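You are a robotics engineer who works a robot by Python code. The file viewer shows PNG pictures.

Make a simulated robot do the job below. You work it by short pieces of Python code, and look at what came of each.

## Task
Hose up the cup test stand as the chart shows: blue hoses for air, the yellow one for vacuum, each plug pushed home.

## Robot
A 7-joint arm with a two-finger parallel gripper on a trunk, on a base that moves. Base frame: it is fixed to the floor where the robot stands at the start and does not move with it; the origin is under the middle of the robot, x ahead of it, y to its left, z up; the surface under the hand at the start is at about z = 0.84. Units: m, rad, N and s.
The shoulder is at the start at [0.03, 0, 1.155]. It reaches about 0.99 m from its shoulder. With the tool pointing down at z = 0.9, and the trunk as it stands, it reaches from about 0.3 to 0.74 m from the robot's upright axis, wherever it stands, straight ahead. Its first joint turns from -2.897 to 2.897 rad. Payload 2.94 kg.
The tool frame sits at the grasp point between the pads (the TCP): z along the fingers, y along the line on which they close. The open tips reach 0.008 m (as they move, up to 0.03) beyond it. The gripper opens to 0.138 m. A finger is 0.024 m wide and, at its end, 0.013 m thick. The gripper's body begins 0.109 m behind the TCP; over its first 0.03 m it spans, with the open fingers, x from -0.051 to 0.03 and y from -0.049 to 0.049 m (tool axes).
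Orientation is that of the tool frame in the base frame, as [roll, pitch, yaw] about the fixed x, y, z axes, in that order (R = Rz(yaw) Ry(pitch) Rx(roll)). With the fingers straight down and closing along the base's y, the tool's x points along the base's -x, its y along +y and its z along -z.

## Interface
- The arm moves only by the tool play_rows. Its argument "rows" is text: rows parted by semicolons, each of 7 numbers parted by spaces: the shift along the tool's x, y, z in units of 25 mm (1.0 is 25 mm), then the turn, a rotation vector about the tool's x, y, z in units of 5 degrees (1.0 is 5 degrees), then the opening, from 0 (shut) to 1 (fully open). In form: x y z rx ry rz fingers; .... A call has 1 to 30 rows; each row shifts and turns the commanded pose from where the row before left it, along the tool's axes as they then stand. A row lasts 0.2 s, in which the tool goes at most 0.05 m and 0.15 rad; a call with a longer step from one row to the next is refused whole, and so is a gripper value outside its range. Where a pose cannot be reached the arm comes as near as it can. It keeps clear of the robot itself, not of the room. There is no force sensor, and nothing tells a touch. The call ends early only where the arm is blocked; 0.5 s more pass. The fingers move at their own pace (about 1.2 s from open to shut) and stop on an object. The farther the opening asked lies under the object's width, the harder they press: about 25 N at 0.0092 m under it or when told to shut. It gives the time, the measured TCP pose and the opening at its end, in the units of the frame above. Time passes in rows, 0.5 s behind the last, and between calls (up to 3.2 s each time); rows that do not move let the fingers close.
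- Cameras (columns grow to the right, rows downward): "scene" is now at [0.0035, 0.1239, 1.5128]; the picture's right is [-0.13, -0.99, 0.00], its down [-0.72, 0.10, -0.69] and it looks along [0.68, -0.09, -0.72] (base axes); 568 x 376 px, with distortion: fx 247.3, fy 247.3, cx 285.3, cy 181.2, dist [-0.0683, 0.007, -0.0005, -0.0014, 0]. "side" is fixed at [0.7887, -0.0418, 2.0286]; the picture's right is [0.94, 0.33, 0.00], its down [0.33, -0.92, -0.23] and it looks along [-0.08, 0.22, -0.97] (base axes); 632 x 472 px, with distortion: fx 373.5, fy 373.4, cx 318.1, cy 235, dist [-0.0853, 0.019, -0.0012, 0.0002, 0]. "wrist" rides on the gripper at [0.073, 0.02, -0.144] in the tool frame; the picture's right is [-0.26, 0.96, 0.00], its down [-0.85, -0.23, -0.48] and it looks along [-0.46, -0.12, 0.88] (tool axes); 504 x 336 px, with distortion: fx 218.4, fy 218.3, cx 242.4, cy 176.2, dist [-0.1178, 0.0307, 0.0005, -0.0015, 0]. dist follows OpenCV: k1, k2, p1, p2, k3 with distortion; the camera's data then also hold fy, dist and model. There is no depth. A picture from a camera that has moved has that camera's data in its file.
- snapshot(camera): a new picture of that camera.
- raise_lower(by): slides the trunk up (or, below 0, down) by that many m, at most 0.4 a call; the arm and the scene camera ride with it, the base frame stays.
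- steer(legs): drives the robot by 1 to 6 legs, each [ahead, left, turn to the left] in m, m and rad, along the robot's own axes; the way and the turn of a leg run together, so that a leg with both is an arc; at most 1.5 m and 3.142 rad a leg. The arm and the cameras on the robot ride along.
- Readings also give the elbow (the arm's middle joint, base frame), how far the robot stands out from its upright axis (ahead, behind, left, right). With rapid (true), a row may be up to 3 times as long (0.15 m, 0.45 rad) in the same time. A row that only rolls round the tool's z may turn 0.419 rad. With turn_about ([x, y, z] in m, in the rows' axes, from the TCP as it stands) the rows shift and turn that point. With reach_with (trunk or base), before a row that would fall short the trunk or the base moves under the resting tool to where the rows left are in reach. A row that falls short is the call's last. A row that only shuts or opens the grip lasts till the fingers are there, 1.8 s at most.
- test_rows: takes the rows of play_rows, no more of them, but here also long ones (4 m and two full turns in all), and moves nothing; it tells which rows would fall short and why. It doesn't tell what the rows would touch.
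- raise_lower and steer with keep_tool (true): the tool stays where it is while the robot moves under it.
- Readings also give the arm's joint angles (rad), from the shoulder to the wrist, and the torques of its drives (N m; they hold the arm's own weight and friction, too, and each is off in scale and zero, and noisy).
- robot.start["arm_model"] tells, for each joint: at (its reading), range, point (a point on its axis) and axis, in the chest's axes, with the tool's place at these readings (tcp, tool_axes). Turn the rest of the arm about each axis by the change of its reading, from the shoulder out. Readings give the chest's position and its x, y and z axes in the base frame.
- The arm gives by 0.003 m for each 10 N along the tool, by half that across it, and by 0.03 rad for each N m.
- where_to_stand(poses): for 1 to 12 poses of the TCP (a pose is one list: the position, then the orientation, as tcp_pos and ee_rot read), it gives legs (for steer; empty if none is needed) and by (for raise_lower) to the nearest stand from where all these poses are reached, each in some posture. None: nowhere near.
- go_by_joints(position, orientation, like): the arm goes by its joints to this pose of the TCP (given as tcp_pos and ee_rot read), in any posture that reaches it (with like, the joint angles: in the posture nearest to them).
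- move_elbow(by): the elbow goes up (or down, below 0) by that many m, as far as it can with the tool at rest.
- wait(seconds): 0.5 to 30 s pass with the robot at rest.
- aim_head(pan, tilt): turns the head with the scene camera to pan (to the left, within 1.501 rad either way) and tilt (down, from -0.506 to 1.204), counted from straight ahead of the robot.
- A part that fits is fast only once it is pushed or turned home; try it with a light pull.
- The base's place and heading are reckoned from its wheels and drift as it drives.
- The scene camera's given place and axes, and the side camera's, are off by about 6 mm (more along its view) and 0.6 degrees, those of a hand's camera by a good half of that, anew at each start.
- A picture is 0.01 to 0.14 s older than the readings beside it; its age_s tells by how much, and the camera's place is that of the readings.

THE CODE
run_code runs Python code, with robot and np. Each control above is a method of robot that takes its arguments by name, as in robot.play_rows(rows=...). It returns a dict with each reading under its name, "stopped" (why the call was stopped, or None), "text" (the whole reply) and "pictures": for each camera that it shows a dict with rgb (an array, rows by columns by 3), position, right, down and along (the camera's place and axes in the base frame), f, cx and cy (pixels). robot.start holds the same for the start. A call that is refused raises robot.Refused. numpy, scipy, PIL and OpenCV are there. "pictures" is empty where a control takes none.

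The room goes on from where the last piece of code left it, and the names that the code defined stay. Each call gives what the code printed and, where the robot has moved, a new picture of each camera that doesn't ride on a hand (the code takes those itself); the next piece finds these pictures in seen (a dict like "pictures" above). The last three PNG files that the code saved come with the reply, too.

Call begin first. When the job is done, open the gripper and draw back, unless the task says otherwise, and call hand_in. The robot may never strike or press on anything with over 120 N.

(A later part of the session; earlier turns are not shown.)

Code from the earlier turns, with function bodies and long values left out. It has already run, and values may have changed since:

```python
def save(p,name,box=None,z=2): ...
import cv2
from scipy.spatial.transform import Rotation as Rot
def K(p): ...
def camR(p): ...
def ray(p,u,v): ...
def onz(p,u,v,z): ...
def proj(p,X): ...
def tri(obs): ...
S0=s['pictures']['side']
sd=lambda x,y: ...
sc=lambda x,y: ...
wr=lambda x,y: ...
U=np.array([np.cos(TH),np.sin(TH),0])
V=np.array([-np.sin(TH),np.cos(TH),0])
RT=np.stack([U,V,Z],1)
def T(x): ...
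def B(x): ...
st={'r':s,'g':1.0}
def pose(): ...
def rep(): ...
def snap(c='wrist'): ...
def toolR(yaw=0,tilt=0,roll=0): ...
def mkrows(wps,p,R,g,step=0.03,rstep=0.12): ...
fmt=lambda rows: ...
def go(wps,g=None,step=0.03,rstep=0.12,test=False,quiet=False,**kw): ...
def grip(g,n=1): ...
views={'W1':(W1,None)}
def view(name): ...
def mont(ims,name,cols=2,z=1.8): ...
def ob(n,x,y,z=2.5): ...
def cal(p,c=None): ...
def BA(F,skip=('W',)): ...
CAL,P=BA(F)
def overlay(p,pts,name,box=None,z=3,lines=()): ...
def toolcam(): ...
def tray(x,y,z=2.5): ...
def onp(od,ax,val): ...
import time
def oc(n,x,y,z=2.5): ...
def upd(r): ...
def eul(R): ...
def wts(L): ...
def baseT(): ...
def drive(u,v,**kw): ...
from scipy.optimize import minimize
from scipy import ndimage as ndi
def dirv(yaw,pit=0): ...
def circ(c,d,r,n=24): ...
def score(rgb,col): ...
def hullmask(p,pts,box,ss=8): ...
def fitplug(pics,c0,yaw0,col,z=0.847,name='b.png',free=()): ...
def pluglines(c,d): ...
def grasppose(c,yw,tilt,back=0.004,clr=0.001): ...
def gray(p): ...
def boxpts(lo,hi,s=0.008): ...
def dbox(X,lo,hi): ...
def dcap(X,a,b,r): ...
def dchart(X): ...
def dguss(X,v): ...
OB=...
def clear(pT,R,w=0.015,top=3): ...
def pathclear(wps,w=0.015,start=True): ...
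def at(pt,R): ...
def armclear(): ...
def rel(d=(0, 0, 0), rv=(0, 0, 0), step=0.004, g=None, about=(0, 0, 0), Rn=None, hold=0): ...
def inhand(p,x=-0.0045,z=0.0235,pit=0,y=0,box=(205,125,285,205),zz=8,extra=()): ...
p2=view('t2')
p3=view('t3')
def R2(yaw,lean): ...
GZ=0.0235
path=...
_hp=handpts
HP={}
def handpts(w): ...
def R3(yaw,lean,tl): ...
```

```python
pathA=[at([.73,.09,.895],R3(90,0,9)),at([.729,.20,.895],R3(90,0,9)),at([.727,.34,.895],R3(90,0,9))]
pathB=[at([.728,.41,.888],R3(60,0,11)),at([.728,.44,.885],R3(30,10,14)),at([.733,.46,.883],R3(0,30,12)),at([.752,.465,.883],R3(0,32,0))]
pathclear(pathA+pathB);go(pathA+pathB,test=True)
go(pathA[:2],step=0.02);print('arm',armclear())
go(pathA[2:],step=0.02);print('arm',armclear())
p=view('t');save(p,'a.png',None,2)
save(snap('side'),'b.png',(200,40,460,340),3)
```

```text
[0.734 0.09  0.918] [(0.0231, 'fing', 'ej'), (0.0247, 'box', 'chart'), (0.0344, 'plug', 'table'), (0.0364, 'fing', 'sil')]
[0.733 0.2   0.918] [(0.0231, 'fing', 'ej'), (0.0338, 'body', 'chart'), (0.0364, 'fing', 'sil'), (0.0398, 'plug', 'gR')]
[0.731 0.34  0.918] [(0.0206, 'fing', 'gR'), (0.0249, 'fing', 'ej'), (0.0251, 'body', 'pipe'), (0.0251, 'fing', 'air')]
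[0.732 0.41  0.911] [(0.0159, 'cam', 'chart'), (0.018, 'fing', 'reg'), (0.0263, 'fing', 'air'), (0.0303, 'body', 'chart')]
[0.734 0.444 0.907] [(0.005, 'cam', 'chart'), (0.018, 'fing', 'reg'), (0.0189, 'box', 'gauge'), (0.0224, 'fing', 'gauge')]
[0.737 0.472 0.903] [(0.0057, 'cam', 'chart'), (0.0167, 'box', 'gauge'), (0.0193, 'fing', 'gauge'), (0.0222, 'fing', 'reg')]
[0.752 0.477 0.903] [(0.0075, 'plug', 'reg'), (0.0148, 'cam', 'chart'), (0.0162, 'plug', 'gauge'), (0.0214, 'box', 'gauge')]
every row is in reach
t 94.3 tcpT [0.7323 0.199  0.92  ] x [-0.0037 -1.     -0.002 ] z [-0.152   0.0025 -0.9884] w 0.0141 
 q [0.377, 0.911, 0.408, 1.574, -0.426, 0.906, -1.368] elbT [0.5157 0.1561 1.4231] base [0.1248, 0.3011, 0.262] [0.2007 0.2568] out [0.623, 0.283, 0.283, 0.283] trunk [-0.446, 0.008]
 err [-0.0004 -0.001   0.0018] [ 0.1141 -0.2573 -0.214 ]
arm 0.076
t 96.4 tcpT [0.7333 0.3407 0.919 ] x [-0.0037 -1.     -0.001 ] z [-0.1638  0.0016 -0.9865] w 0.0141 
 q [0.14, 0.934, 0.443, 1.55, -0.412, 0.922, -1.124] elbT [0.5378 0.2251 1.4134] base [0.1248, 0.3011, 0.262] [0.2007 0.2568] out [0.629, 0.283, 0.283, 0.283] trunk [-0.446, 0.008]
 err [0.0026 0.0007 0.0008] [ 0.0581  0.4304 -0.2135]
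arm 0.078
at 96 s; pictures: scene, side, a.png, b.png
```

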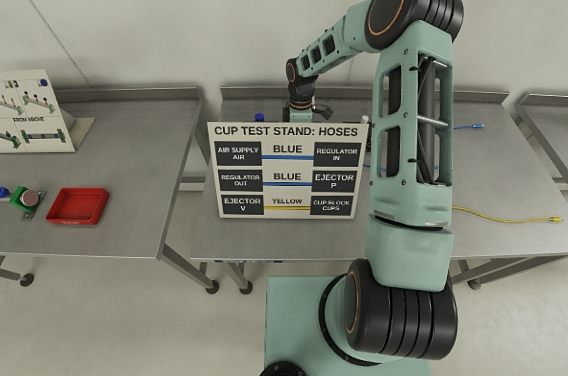

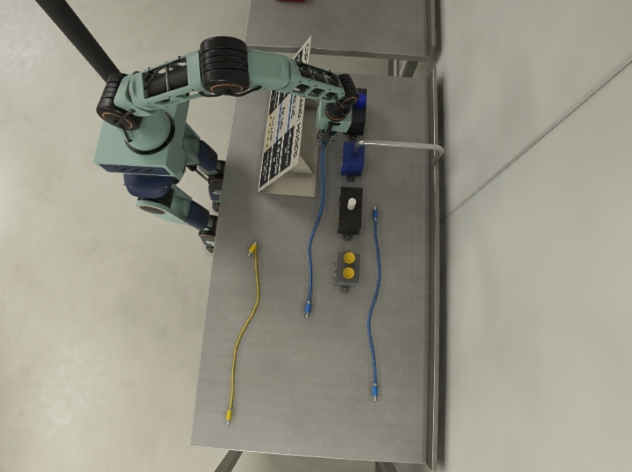

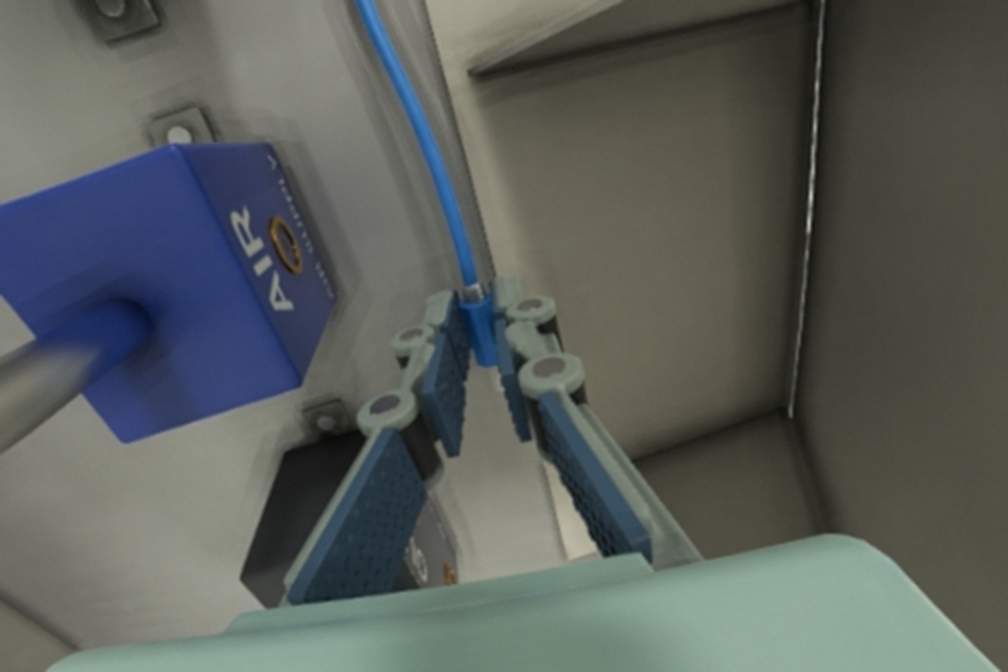

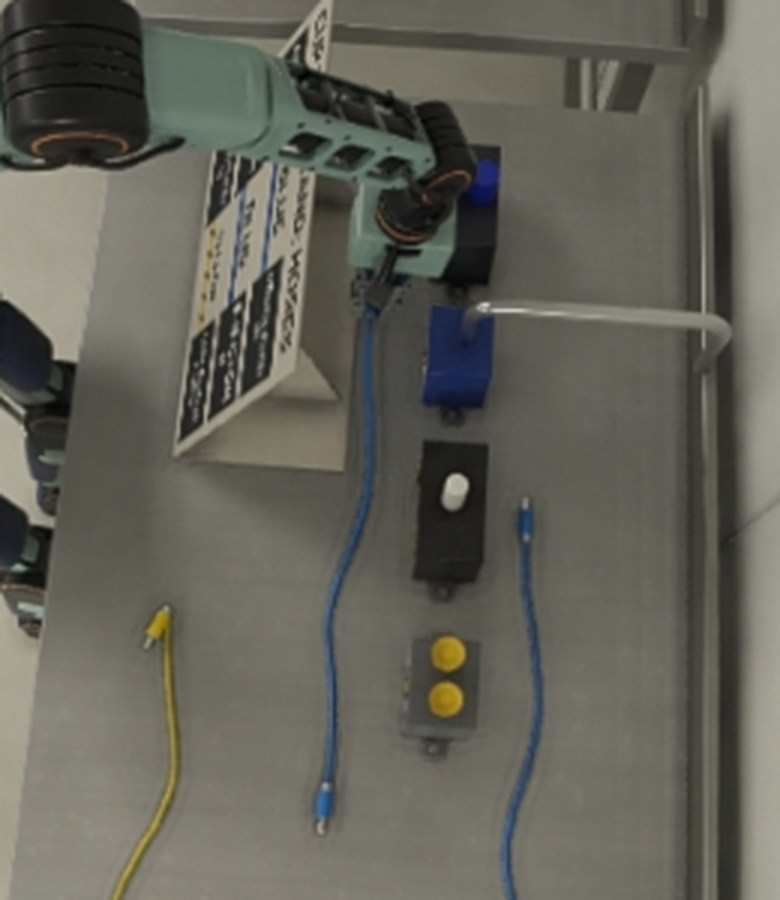

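```python
pathB=[at([.726,.39,.886],R3(65,-5,11)),at([.72,.41,.88],R3(45,-5,18)),at([.716,.42,.878],R3(28,3,22)),at([.72,.43,.878],R3(12,20,20)),at([.733,.44,.879],R3(0,34,13)),at([.751,.46,.881],R3(0,34,0))]
pathclear(pathB);go(pathB,test=True)
```

```text
[0.73  0.388 0.909] [(0.0227, 'cam', 'chart'), (0.0243, 'fing', 'air'), (0.0279, 'body', 'pipe'), (0.0284, 'fing', 'reg')]
[0.727 0.408 0.902] [(0.0196, 'cam', 'chart'), (0.0244, 'box', 'gauge'), (0.025, 'fing', 'reg'), (0.0272, 'fing', 'table')]
[0.725 0.421 0.9  ] [(0.0051, 'box', 'gauge'), (0.0159, 'body', 'gauge'), (0.0184, 'cam', 'chart'), (0.0218, 'plug', 'table')]
[0.728 0.438 0.899] [(-0.0035, 'box', 'gauge'), (0.0081, 'body', 'gauge'), (0.0192, 'cam', 'chart'), (0.0199, 'plug', 'table')]
[0.737 0.453 0.898] [(-0.0033, 'box', 'gauge'), (0.0081, 'body', 'gauge'), (0.019, 'cam', 'chart'), (0.0202, 'plug', 'table')]
[0.751 0.473 0.9  ] [(0.008, 'box', 'gauge'), (0.0085, 'plug', 'reg'), (0.0132, 'body', 'gauge'), (0.0171, 'cam', 'chart')]
every row is in reach
at 96 s; pictures: scene, side
```

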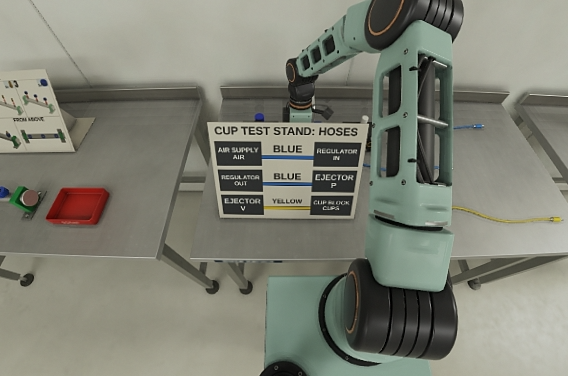

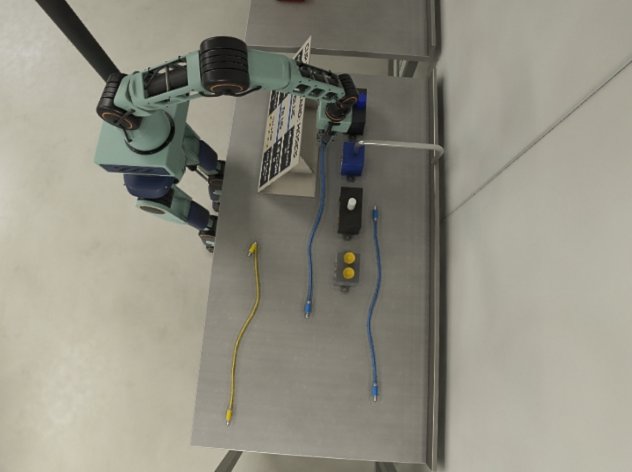

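```python
HA={}
def allpts(w):
    if w not in HA:
        P=np.concatenate(list(handpts(w).values()));_,i=np.unique(np.round(P/0.012),axis=0,return_index=True)
        from scipy.spatial import ConvexHull
        ex=np.concatenate([q[ConvexHull(q,qhull_options='QJ').vertices][::1] for k,q in handpts(w).items() if k in('cam','plug')])
        HA[w]=np.r_[P[i],ex]
    return HA[w]
def P6(x): return at(np.array(x[:3])/1000,R3(*x[3:6]))
def dists(x,w):
    pT,R=P6(x);X=pT+allpts(w)@(RT.T@R).T
    return np.array([fn(X).min() for fn in OB.values()])
def optpath(X,w=0.015,lock=(3,),it=25):
    X=np.array(X,float);wt=np.array([1,.5,1,1.5,1.5,1.5])
    def seg(a,b): return sum(np.exp(-dists(a+(b-a)*t,w)/0.005).sum() for t in (0.17,0.5,0.83,1.0))*300+((wt*(b-a))**2).sum()/2500
    free=[j for j in range(6) if j not in lock]
    def fg(z):
        Y=X.copy();Y[1:-1,free]=z.reshape(-1,len(free));c=[seg(Y[i],Y[i+1]) for i in range(len(Y)-1)];G=np.zeros((len(Y)-2,len(free)))
        for i in range(1,len(Y)-1):
            for k,j in enumerate(free):
                y=Y[i].copy();y[j]+=0.1;G[i-1,k]=(seg(Y[i-1],y)+seg(y,Y[i+1])-c[i-1]-c[i])/0.1
        return sum(c),G.ravel()
    so=minimize(fg,X[1:-1,free].ravel(),jac=True,method='L-BFGS-B',options=dict(maxiter=it,maxfun=it+10))
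    X[1:-1,free]=so.x.reshape(-1,len(free));print(np.round(X,1));return X
t0=time.time()
XB=optpath([[727,340,895,90,0,9],[724,355,890,60,-5,12],[720,360,890,35,0,20],[724,370,890,12,22,18],[740,420,885,0,35,8],[751,470,883,0,34,0]])
print(time.time()-t0)
pathB=[P6(x) for x in XB[1:]];pathclear(pathB);go(pathB,test=True)
```

```text
[[727.  340.  895.   90.    0.    9. ]
 [705.3 380.2 936.8  60.    9.4  31. ]
 [704.3 391.5 954.4  35.   11.1  35.4]
 [703.7 411.4 987.2  12.   27.6  43.1]
 [688.6 468.9 989.    0.   67.7  69.4]
 [751.  470.  883.    0.   34.    0. ]]
6.5393030643463135
[0.717 0.384 0.957] [(0.0243, 'fing', 'air'), (0.0279, 'body', 'pipe'), (0.0355, 'body', 'chart'), (0.0409, 'fing', 'pipe')]
[0.718 0.396 0.973] [(0.046, 'box', 'gauge'), (0.0491, 'fing', 'reg'), (0.0513, 'cam', 'chart'), (0.0517, 'body', 'chart')]
[0.718 0.422 1.002] [(0.0531, 'box', 'gauge'), (0.056, 'cam', 'chart'), (0.0567, 'body', 'chart'), (0.0585, 'fing', 'gauge')]
[0.697 0.491 0.992] [(0.0235, 'fing', 'gL'), (0.0272, 'cam', 'chart'), (0.0404, 'box', 'gauge'), (0.044, 'plug', 'gL')]
[0.751 0.483 0.902] [(0.0085, 'plug', 'reg'), (0.0125, 'cam', 'chart'), (0.0168, 'plug', 'gauge'), (0.0235, 'fing', 'gL')]
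would fall short: row 4, 5, 6, 7, 8 (row 4: joint 6 at its end (1 is at the shoulder); short by 0.008 m and 0.105 rad; another posture of the arm reaches the last pose; with reach_with the robot looks for a place from which the rows are in reach)
at 96 s; pictures: scene, side
```

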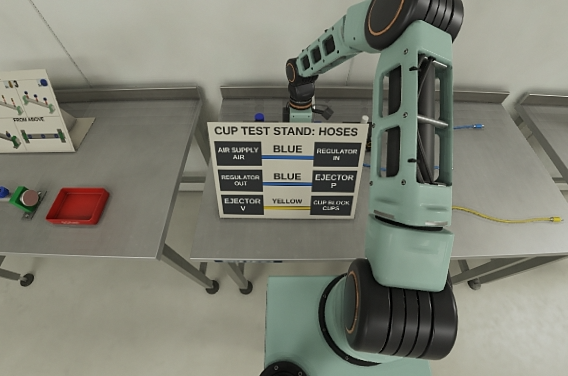

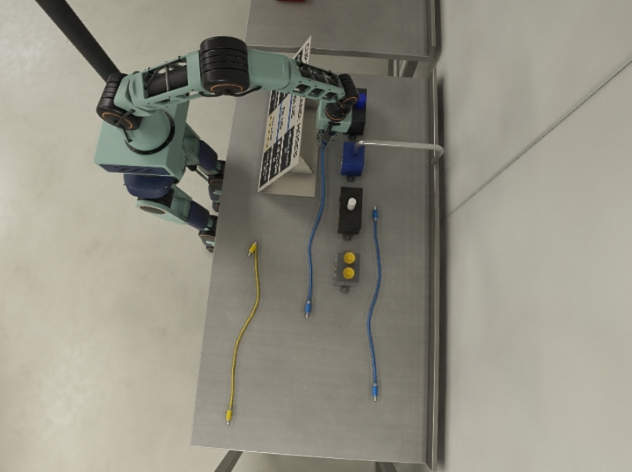

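```python
def optpath(X,w=0.015,lock=(3,),it=30,tlmax=20,leanmax=36):
    X=np.array(X,float);wt=np.array([1,.5,1,1.5,1.5,1.5])
    def seg(a,b): return sum(np.exp(-dists(a+(b-a)*t,w)/0.005).sum() for t in (0.17,0.5,0.83,1.0))*100+((wt*(b-a))**2).sum()/2500
    free=[j for j in range(6) if j not in lock];bd=[(600,900),(-500,600),(870,1100),(-180,180),(-30,leanmax),(-10,tlmax)]
    def fg(z):
        Y=X.copy();Y[1:-1,free]=z.reshape(-1,len(free));c=[seg(Y[i],Y[i+1]) for i in range(len(Y)-1)];G=np.zeros((len(Y)-2,len(free)))
        for i in range(1,len(Y)-1):
            for k,j in enumerate(free):
                y=Y[i].copy();y[j]+=0.1;G[i-1,k]=(seg(Y[i-1],y)+seg(y,Y[i+1])-c[i-1]-c[i])/0.1
        return sum(c),G.ravel()
    so=minimize(fg,X[1:-1,free].ravel(),jac=True,method='L-BFGS-B',bounds=[bd[j] for j in free]*(len(X)-2),options=dict(maxiter=it,maxfun=it+10))
    X[1:-1,free]=so.x.reshape(-1,len(free));print(np.round(X,1));return X
XB=optpath([[727,340,895,90,0,9],[724,355,890,60,-5,12],[720,360,890,35,0,20],[724,370,890,12,22,18],[740,420,885,0,35,8],[750,475,883,0,34,0]])
pathB=[P6(x) for x in XB[1:]];pathclear(pathB);go(pathB,test=True)
```

```text
[[727.  340.  895.   90.    0.    9. ]
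 [734.8 382.4 926.6  60.    9.4  20. ]
 [737.3 401.6 942.4  35.    4.3  20. ]
 [742.3 378.8 979.2  12.   -4.   20. ]
 [725.  459.4 886.5   0.   36.   20. ]
 [750.  475.  883.    0.   34.    0. ]]
[0.743 0.386 0.948] [(0.0243, 'fing', 'air'), (0.0279, 'body', 'pipe'), (0.0315, 'fing', 'reg'), (0.0355, 'body', 'chart')]
[0.745 0.403 0.964] [(0.0288, 'plug', 'reg'), (0.0315, 'fing', 'reg'), (0.0364, 'cam', 'chart'), (0.042, 'plug', 'gauge')]
[0.75  0.377 1.001] [(0.0284, 'plug', 'reg'), (0.0364, 'cam', 'chart'), (0.0398, 'fing', 'reg'), (0.042, 'plug', 'gauge')]
[0.731 0.473 0.904] [(0.0108, 'cam', 'chart'), (0.0187, 'box', 'gauge'), (0.0214, 'body', 'gauge'), (0.0226, 'fing', 'gauge')]
[0.75  0.488 0.902] [(0.0095, 'plug', 'reg'), (0.0152, 'cam', 'chart'), (0.0174, 'plug', 'gauge'), (0.0214, 'body', 'gauge')]
every row is in reach
at 96 s; pictures: scene, side
```

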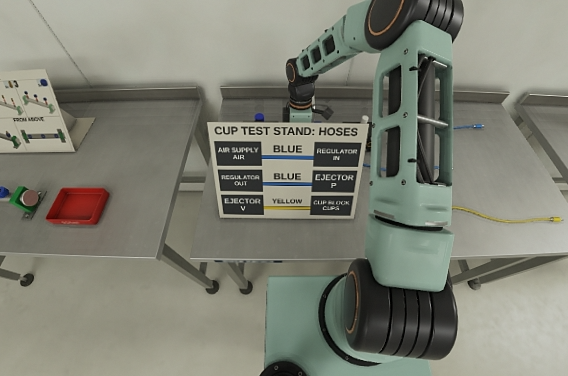

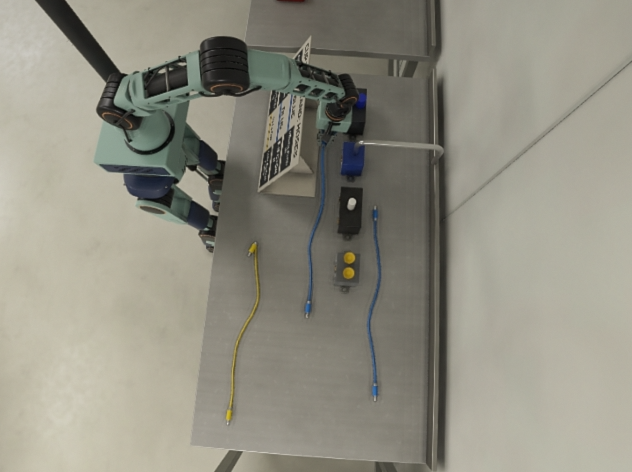

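```python
XB=[[735,382,926,60,8,20],[738,400,938,32,4,20],[740,415,935,12,6,20],[738,430,920,0,16,20],[729,455,895,0,30,18],[750,475,882,0,34,0]]
pathB=[P6(np.array(x,float)) for x in XB];pathclear(pathB);go(pathB,test=True)
go(pathB[:3],step=0.015,rstep=0.08);print('arm',armclear())
p=view('t');save(p,'a.png',None,2)
save(snap('side'),'b.png',(200,40,460,340),3)
```

```text
[0.743 0.385 0.948] [(0.0243, 'fing', 'air'), (0.0279, 'body', 'pipe'), (0.0318, 'fing', 'reg'), (0.0355, 'body', 'chart')]
[0.746 0.402 0.96 ] [(0.0268, 'plug', 'reg'), (0.0318, 'fing', 'reg'), (0.0344, 'cam', 'chart'), (0.0427, 'plug', 'gauge')]
[0.748 0.417 0.957] [(0.021, 'plug', 'reg'), (0.0291, 'fing', 'gauge'), (0.0331, 'cam', 'chart'), (0.0346, 'plug', 'gauge')]
[0.746 0.436 0.941] [(0.0206, 'fing', 'gauge'), (0.021, 'plug', 'reg'), (0.0256, 'cam', 'chart'), (0.0299, 'plug', 'gauge')]
[0.735 0.467 0.914] [(0.0171, 'cam', 'chart'), (0.0206, 'fing', 'gauge'), (0.022, 'box', 'gauge'), (0.0223, 'plug', 'reg')]
[0.75  0.488 0.901] [(0.0095, 'plug', 'reg'), (0.0153, 'cam', 'chart'), (0.0182, 'plug', 'gauge'), (0.022, 'box', 'gauge')]
every row is in reach
t 100.8 tcpT [0.7458 0.4168 0.9551] x [-0.9106 -0.2114  0.3551] z [-0.3393 -0.1081 -0.9345] w 0.0141 
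 q [-0.239, 1.049, 0.136, 1.121, -0.117, 1.342, 0.136] elbT [0.5471 0.3372 1.3747] base [0.1248, 0.3011, 0.262] [0.2007 0.2568] out [0.692, 0.283, 0.283, 0.283] trunk [-0.446, 0.008]
 err [-0.0022 -0.0007 -0.0019] [-0.0998 -0.0158  0.3274]
arm 0.119
at 101 s; pictures: scene, side, a.png, b.png
```

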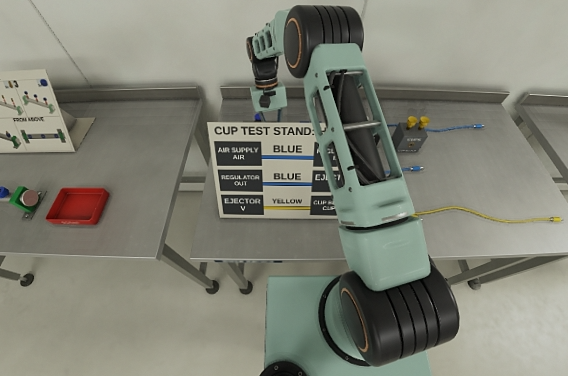

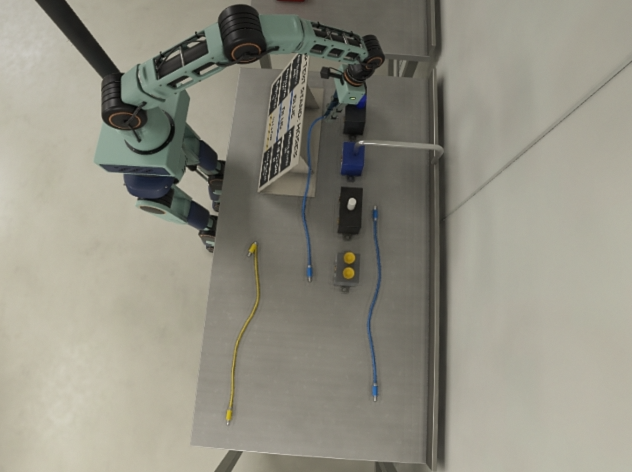

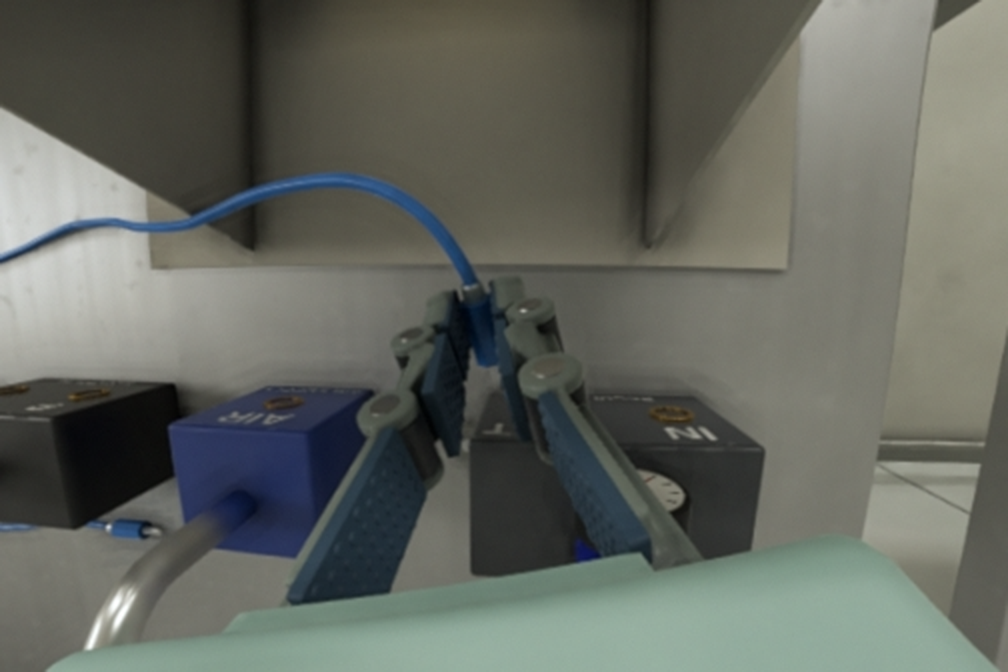

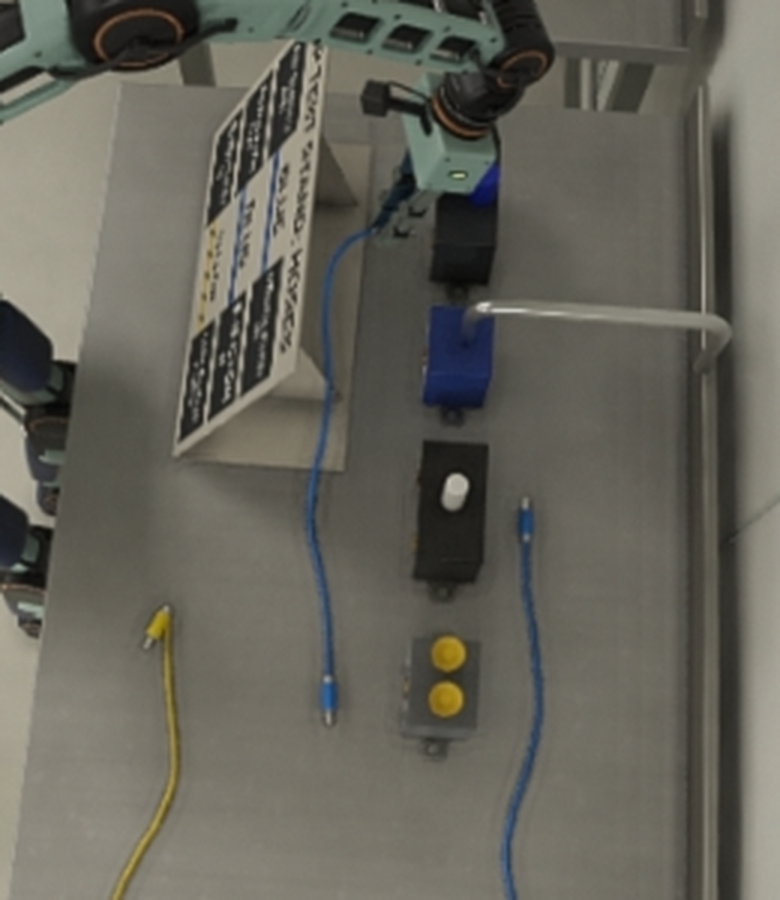

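```python
views['I0']=views['t']
go(pathB[3:4],step=0.015,rstep=0.08);print('arm',armclear());view('I1')
go(pathB[4:5],step=0.015,rstep=0.08);print('arm',armclear());view('I2')
print(clear(*at([.748,.462,.882],R3(0,34,2))))
go(at([.748,.462,.882],R3(0,34,2)),step=0.01,rstep=0.06);print('arm',armclear());view('I3')
save(views['I1'][0],'a.png',None,2);save(views['I2'][0],'b.png',None,2);save(views['I3'][0],'c.png',None,2.5)
```

```text
t 102.3 tcpT [0.7465 0.436  0.9433] x [-0.9414  0.0046  0.3373] z [-0.3253 -0.2772 -0.9041] w 0.0141 
 q [-0.393, 1.147, 0.035, 0.979, -0.159, 1.443, 0.415] elbT [0.5465 0.387  1.3418] base [0.1248, 0.3011, 0.262] [0.2007 0.2568] out [0.69, 0.283, 0.316, 0.283] trunk [-0.446, 0.008]
 err [ 0.0007 -0.0005  0.0021] [-0.1807 -0.2898 -0.2177]
arm 0.097
t 103.9 tcpT [0.735  0.4681 0.913 ] x [-0.9495  0.0009  0.3136] z [-0.2727 -0.4963 -0.8242] w 0.0141 
 q [-0.562, 1.311, -0.035, 0.796, -0.258, 1.566, 0.524] elbT [0.5339 0.4438 1.2837] base [0.1248, 0.3011, 0.262] [0.2007 0.2568] out [0.663, 0.283, 0.411, 0.283] trunk [-0.446, 0.008]
 err [-0.0003  0.0013 -0.0014] [ 0.2183  0.2773 -0.1249]
arm 0.039
[(0.0114, 'plug', 'reg'), (0.0167, 'cam', 'chart'), (0.0203, 'plug', 'gauge')]
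t 105.8 tcpT [0.7501 0.4737 0.9011] x [-0.9993  0.0029  0.036 ] z [-0.0315 -0.5576 -0.8295] w 0.0141 
 q [-0.686, 1.22, -0.133, 1.028, -0.346, 1.297, 0.761] elbT [0.5045 0.4693 1.32  ] base [0.1248, 0.3011, 0.262] [0.2007 0.2568] out [0.605, 0.283, 0.436, 0.283] trunk [-0.446, 0.008]
 err [ 0.0014 -0.0015 -0.0004] [ 0.1043  0.0625 -0.1718]
arm 0.016
at 106 s; pictures: scene, side, a.png, b.png, c.png
```

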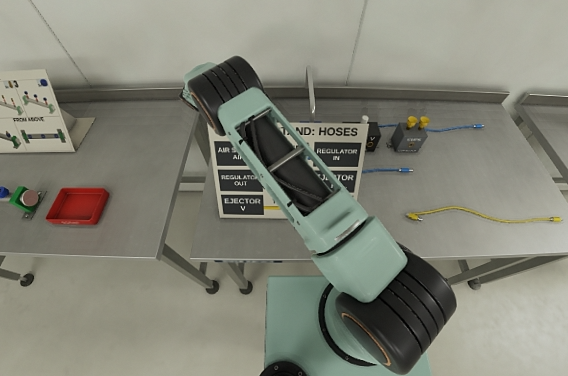

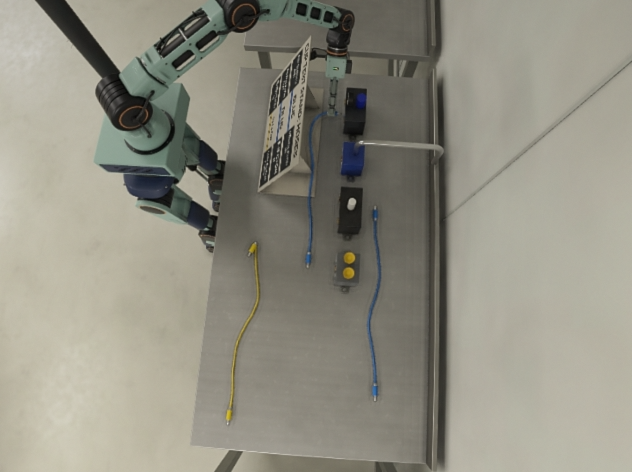

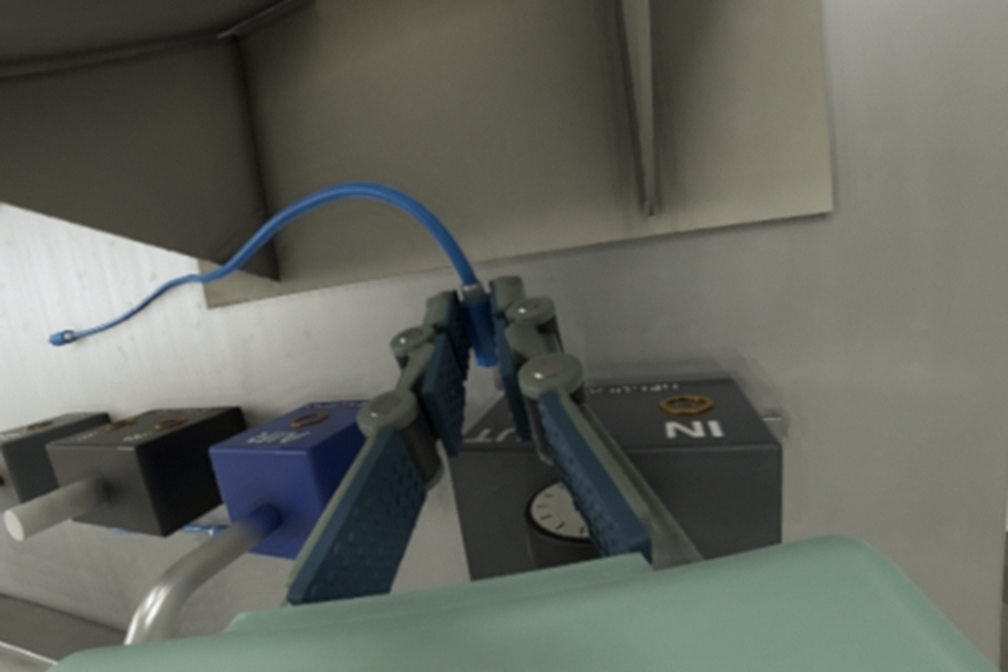

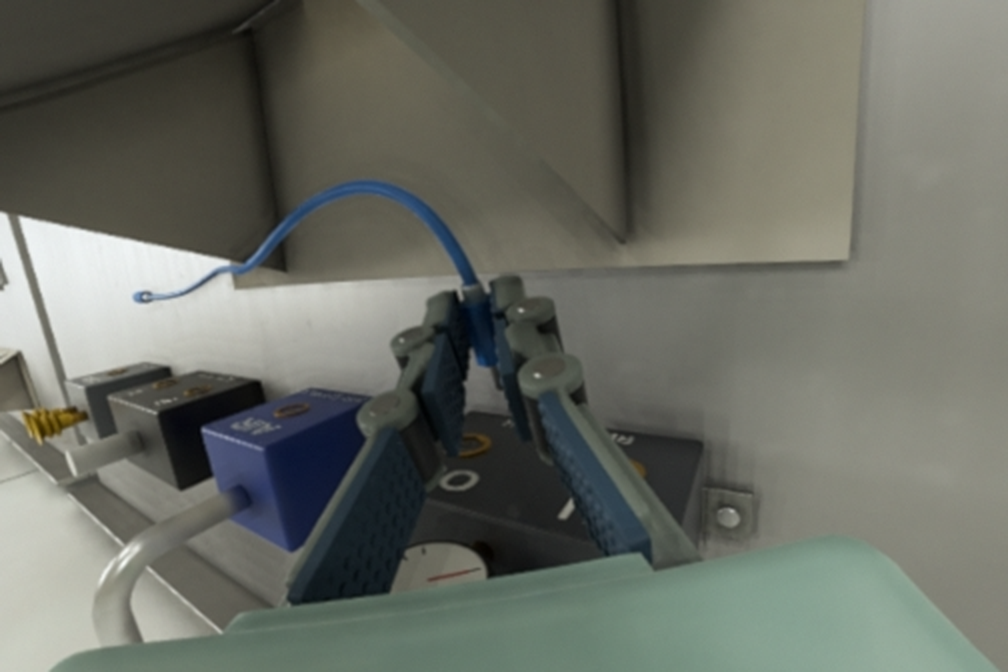

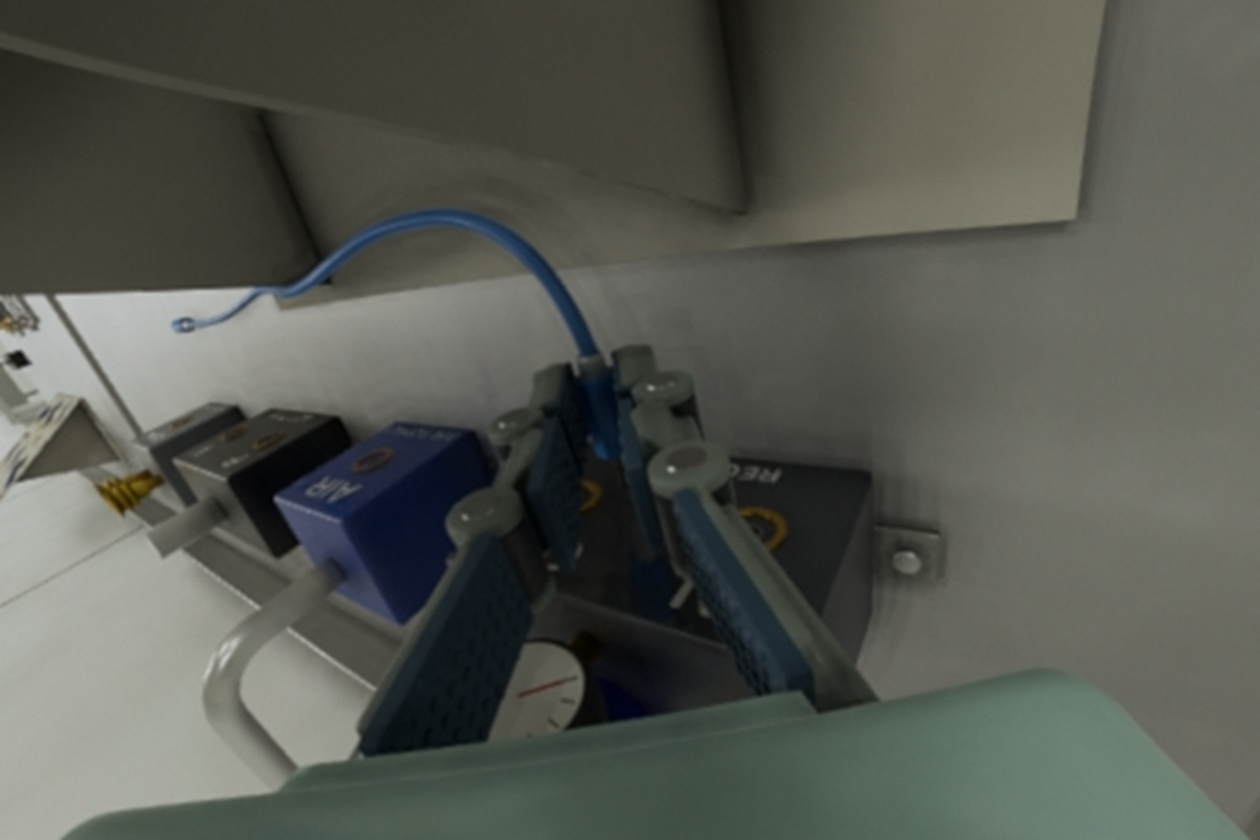

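```python
Sn=seen['side']
a=S0['rgb'][0:215,240:380];b=Sn['rgb'][0:215,240:380]
mix=np.stack([a.mean(2),b.mean(2),b.mean(2)],-1).astype(np.uint8)
mont([a,b,mix],'a.png',3,4)
for n,(x,y),(x2,y2) in [('I0',(788,269),(152,268)),('I1',(833,211),(207,308)),('I2',(850,260),(236,289))]:
    print(n,T(onz(*oc(n,x,y,2),0.842)),T(onz(*oc(n,x2,y2,2),0.842)))
print('I3',T(onz(*oc('I3',1077,218),0.842)),T(onz(*oc('I3',279,309),0.842)))
print(st['r']['joint torques'])
```

```text
I0 [0.7172 0.5879 0.842 ] [0.7101 0.168  0.842 ]
I1 [0.7161 0.5858 0.842 ] [0.7091 0.1658 0.842 ]
I2 [0.7155 0.5862 0.842 ] [0.7092 0.1743 0.842 ]
I3 [0.7162 0.5853 0.842 ] [0.7097 0.1665 0.842 ]
[1.91, -27.37, -1.74, -4.65, -0.58, 0.94, 0.02]
at 106 s; pictures: a.png
```

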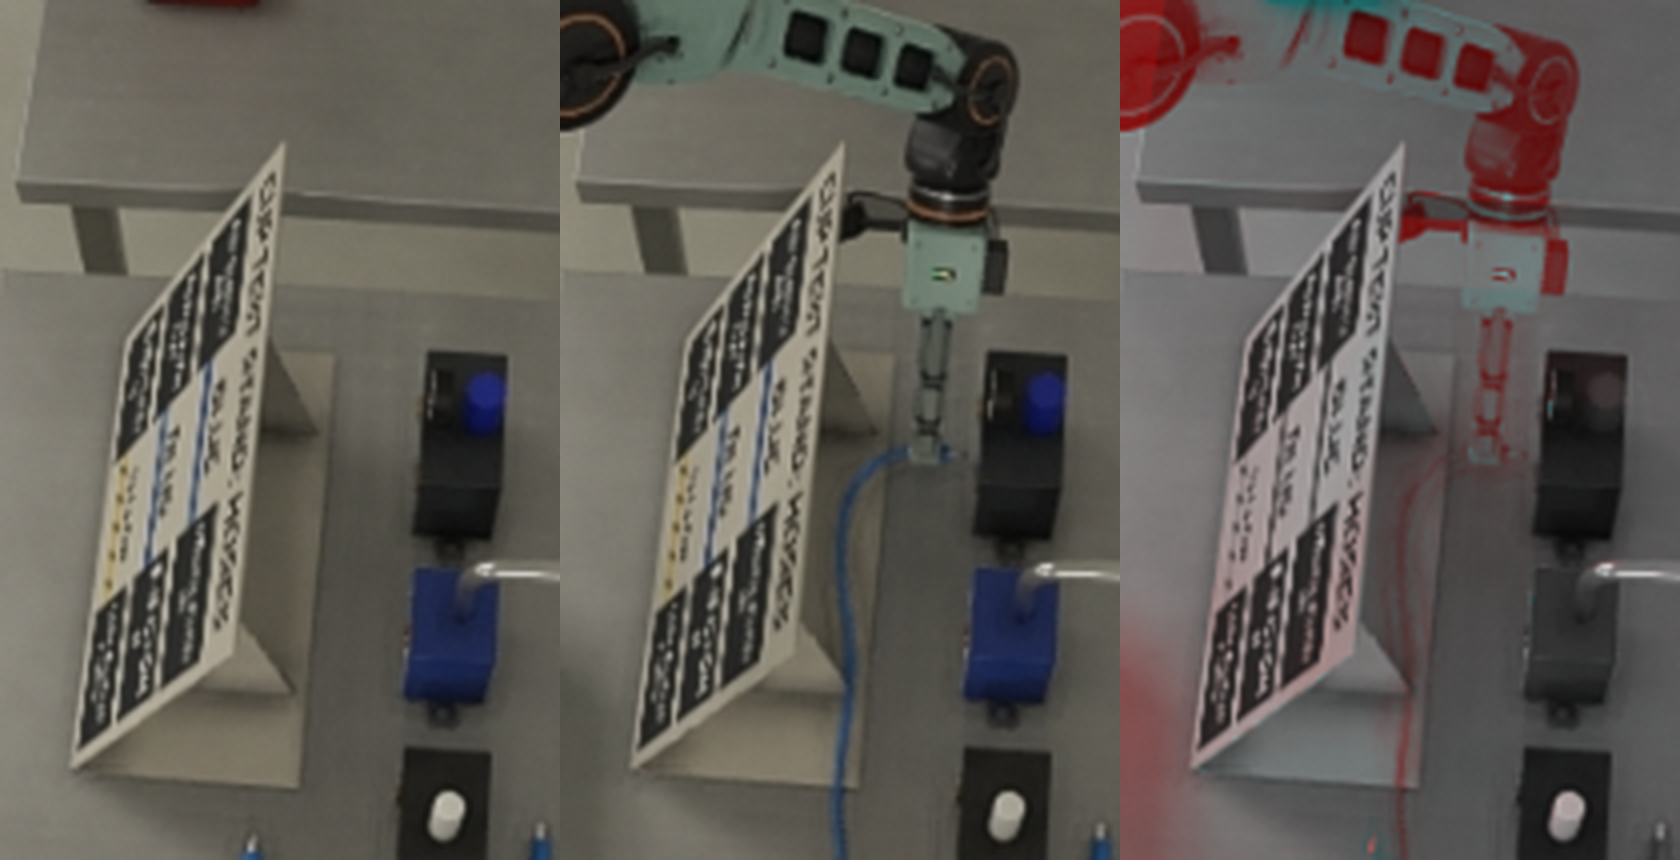

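```python
FY=-0.8
def orange(rgb):
    f=rgb.astype(float);return np.clip((f[...,0]-f[...,2]-8)/(f[...,0]+25)/0.55,0,1)
fm=np.zeros((840,1260),np.uint8)
for poly in ([(530,362),(580,358),(592,470),(578,580),(556,600),(535,640),(495,745),(350,765),(350,720),(440,520),(485,420)],[(610,342),(660,340),(700,385),(740,470),(745,520),(885,700),(800,700),(720,650),(665,565),(640,565),(617,470)],[(0,840),(300,760),(800,685),(1050,660),(1260,830),(1260,840)]):
    cv2.fillPoly(fm,[np.array(poly)],255)
FM=cv2.resize(fm,(504,336),interpolation=cv2.INTER_AREA)>20
def ringfit(names,c0,ro=0.0105,ri=0.0072,fixu=None,size=False,mask=True,name='b.png',fy=None):
    fy=FY if fy is None else fy
    ps=[cal(views[n][0]) for n in names];d=B(dirv(fy));D=[]
    for p in ps:
        c=proj(p,B(c0)).astype(int);bx=(max(c[0]-26,0),max(c[1]-22,0),min(c[0]+26,504),min(c[1]+22,336))
        D.append((p,bx,orange(p['rgb'])[bx[1]:bx[3],bx[0]:bx[2]],(~FM if mask else FM|True)[bx[1]:bx[3],bx[0]:bx[2]]))
    def mod(x):
        c=np.array(x[:3])/1000
        if fixu is not None: c[0]=fixu
        return B(c),(x[3]/1000 if size else ro),(x[4]/1000 if size else ri)
    def cost(x):
        c,a,b=mod(x);e=0
        for p,bx,sc_,ok in D:
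            m=hullmask(p,np.r_[circ(c,d,a),circ(c+d*0.0015,d,a)],bx,4)-hullmask(p,circ(c,d,b),bx,4);m=ndi.gaussian_filter(m,0.8)[ok];s_=sc_[ok]
            k=np.clip((m@s_)/(m@m+1e-6),0.4,1.3);e+=((k*m-s_)**2).sum()
        return e
    x0=np.r_[np.array(c0)*1000,ro*1000,ri*1000]
    for _ in range(2):
        so=minimize(cost,x0,method='Nelder-Mead',options=dict(initial_simplex=np.r_[[x0],x0+np.diag([1.5,1.5,1.5,.7,.7])],xatol=0.03,fatol=0.005,maxfev=500));x0=so.x
    c,a,b=mod(so.x);print(names,'ring',T(c),'r %.4f %.4f cost %.1f'%(a,b,so.fun))
    if name: mont([np.array(overlay(p,[c],None,bx,8,[circ(c,d,a),circ(c,d,b)])) for p,bx,_,_ in D],name,3,1)
    return T(c)
ringfit(['B','C','D'],P['P'],size=True,mask=False,name='a.png',fy=0)
ringfit(['W1','C','D'],P['V'],size=True,mask=False,name=None,fy=0)
ringfit(['I0','I1','I3'],[.794,.509,.883],name='b.png')
for n in ('I0','I1','I3'): ringfit([n],[.794,.509,.883],fixu=.794,name=None)
ringfit(['I0','I1','I2','I3'],[.793,.291,.883],name='c.png')
```

```text
['B', 'C', 'D'] ring [0.7917 0.1493 0.8824] r 0.0118 0.0078 cost 28.4
['W1', 'C', 'D'] ring [0.7912 0.0764 0.8827] r 0.0119 0.0073 cost 17.2
['I0', 'I1', 'I3'] ring [0.7932 0.5072 0.8836] r 0.0105 0.0072 cost 14.4
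['I0'] ring [0.794  0.5082 0.8838] r 0.0105 0.0072 cost 3.4
['I1'] ring [0.794  0.5072 0.881 ] r 0.0105 0.0072 cost 5.5
['I3'] ring [0.794  0.5068 0.8827] r 0.0105 0.0072 cost 2.3
['I0', 'I1', 'I2', 'I3'] ring [0.7922 0.2869 0.8803] r 0.0105 0.0072 cost 12.1
at 106 s; pictures: a.png, b.png, c.png
```

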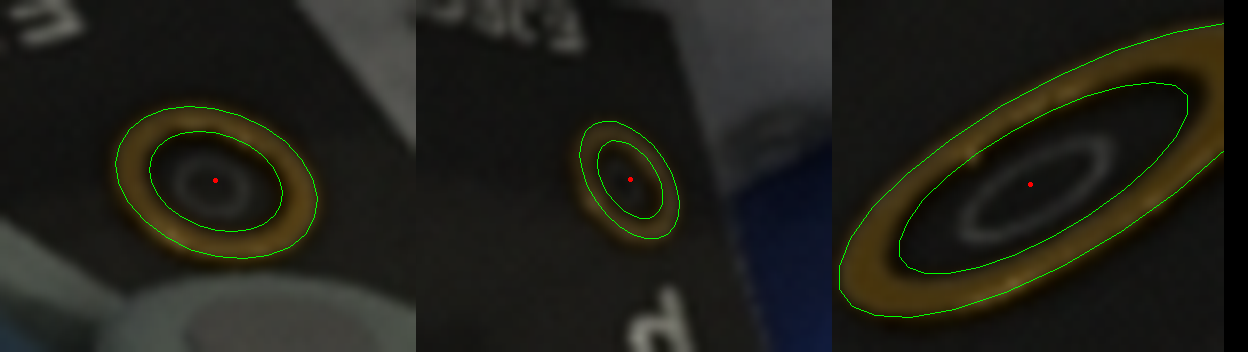

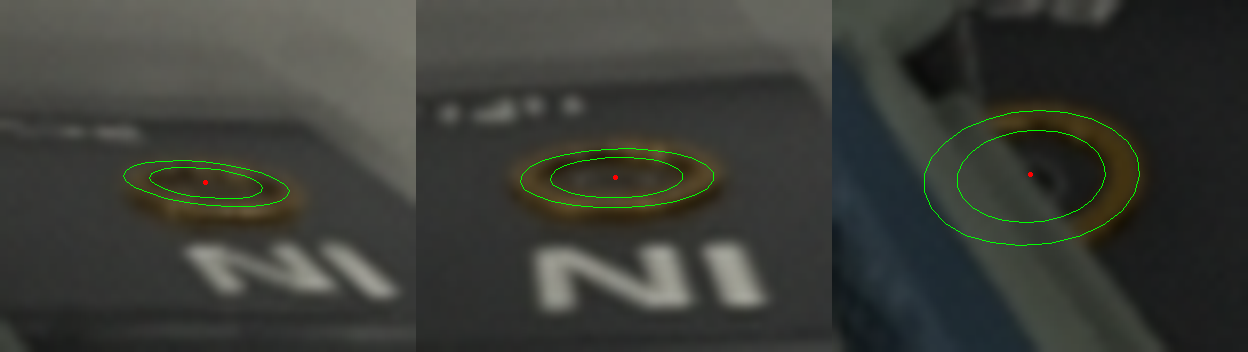

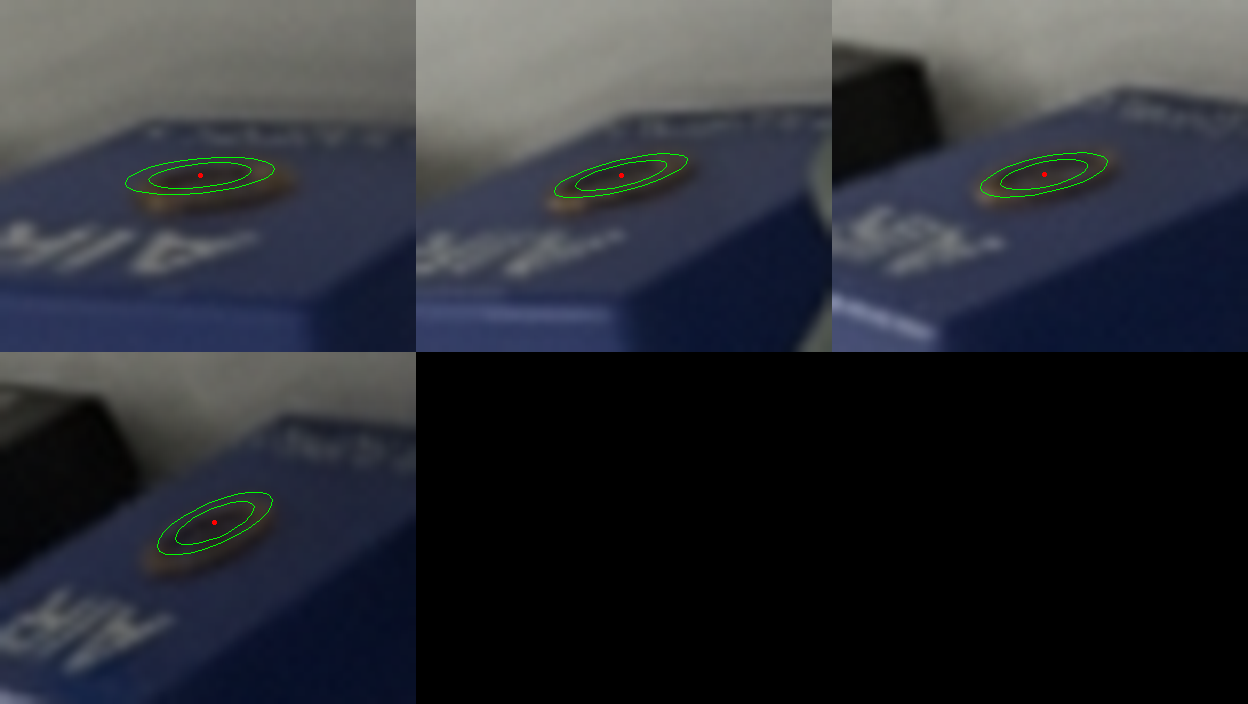

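```python
def crop(n,X,h=18,z=12,gain=1,lines=(),gam=1):
    p=cal(views[n][0]);p=dict(p);p['rgb']=np.clip(255*(p['rgb']*float(gain)/255)**gam,0,255).astype(np.uint8);c=proj(p,B(X)).astype(int)
    return np.array(overlay(p,[],None,(c[0]-h,c[1]-h,c[0]+h,c[1]+h),z,lines))
Pp=[0.7917,0.1493,0.8824];Pc=ringfit(['A','B','C','D'],P['cups'],ro=.0118,ri=.0078,mask=False,name=None,fy=0)
mk=lambda X:[circ(B(X)+U*0.0015,U,0.003),circ(B(X)+U*0.0015,U,0.005)]
mont([crop('B',Pp,gain=3),crop('D',Pp,gain=4,h=27,z=8),crop('B',Pc,gain=2),crop('C',Pc,gain=2),crop('B',Pp,gain=3,lines=mk(Pp)),crop('C',Pc,gain=2,lines=mk(Pc)),crop('B',[.6765,.114,.845],gain=1.8),crop('A',[.6765,.114,.845],gain=1.8),crop('E',Pc,gain=2)],'a.png',3,1)
```

```text
['A', 'B', 'C', 'D'] ring [ 0.7918 -0.0785  0.8825] r 0.0118 0.0078 cost 12.5
at 106 s; pictures: a.png
```

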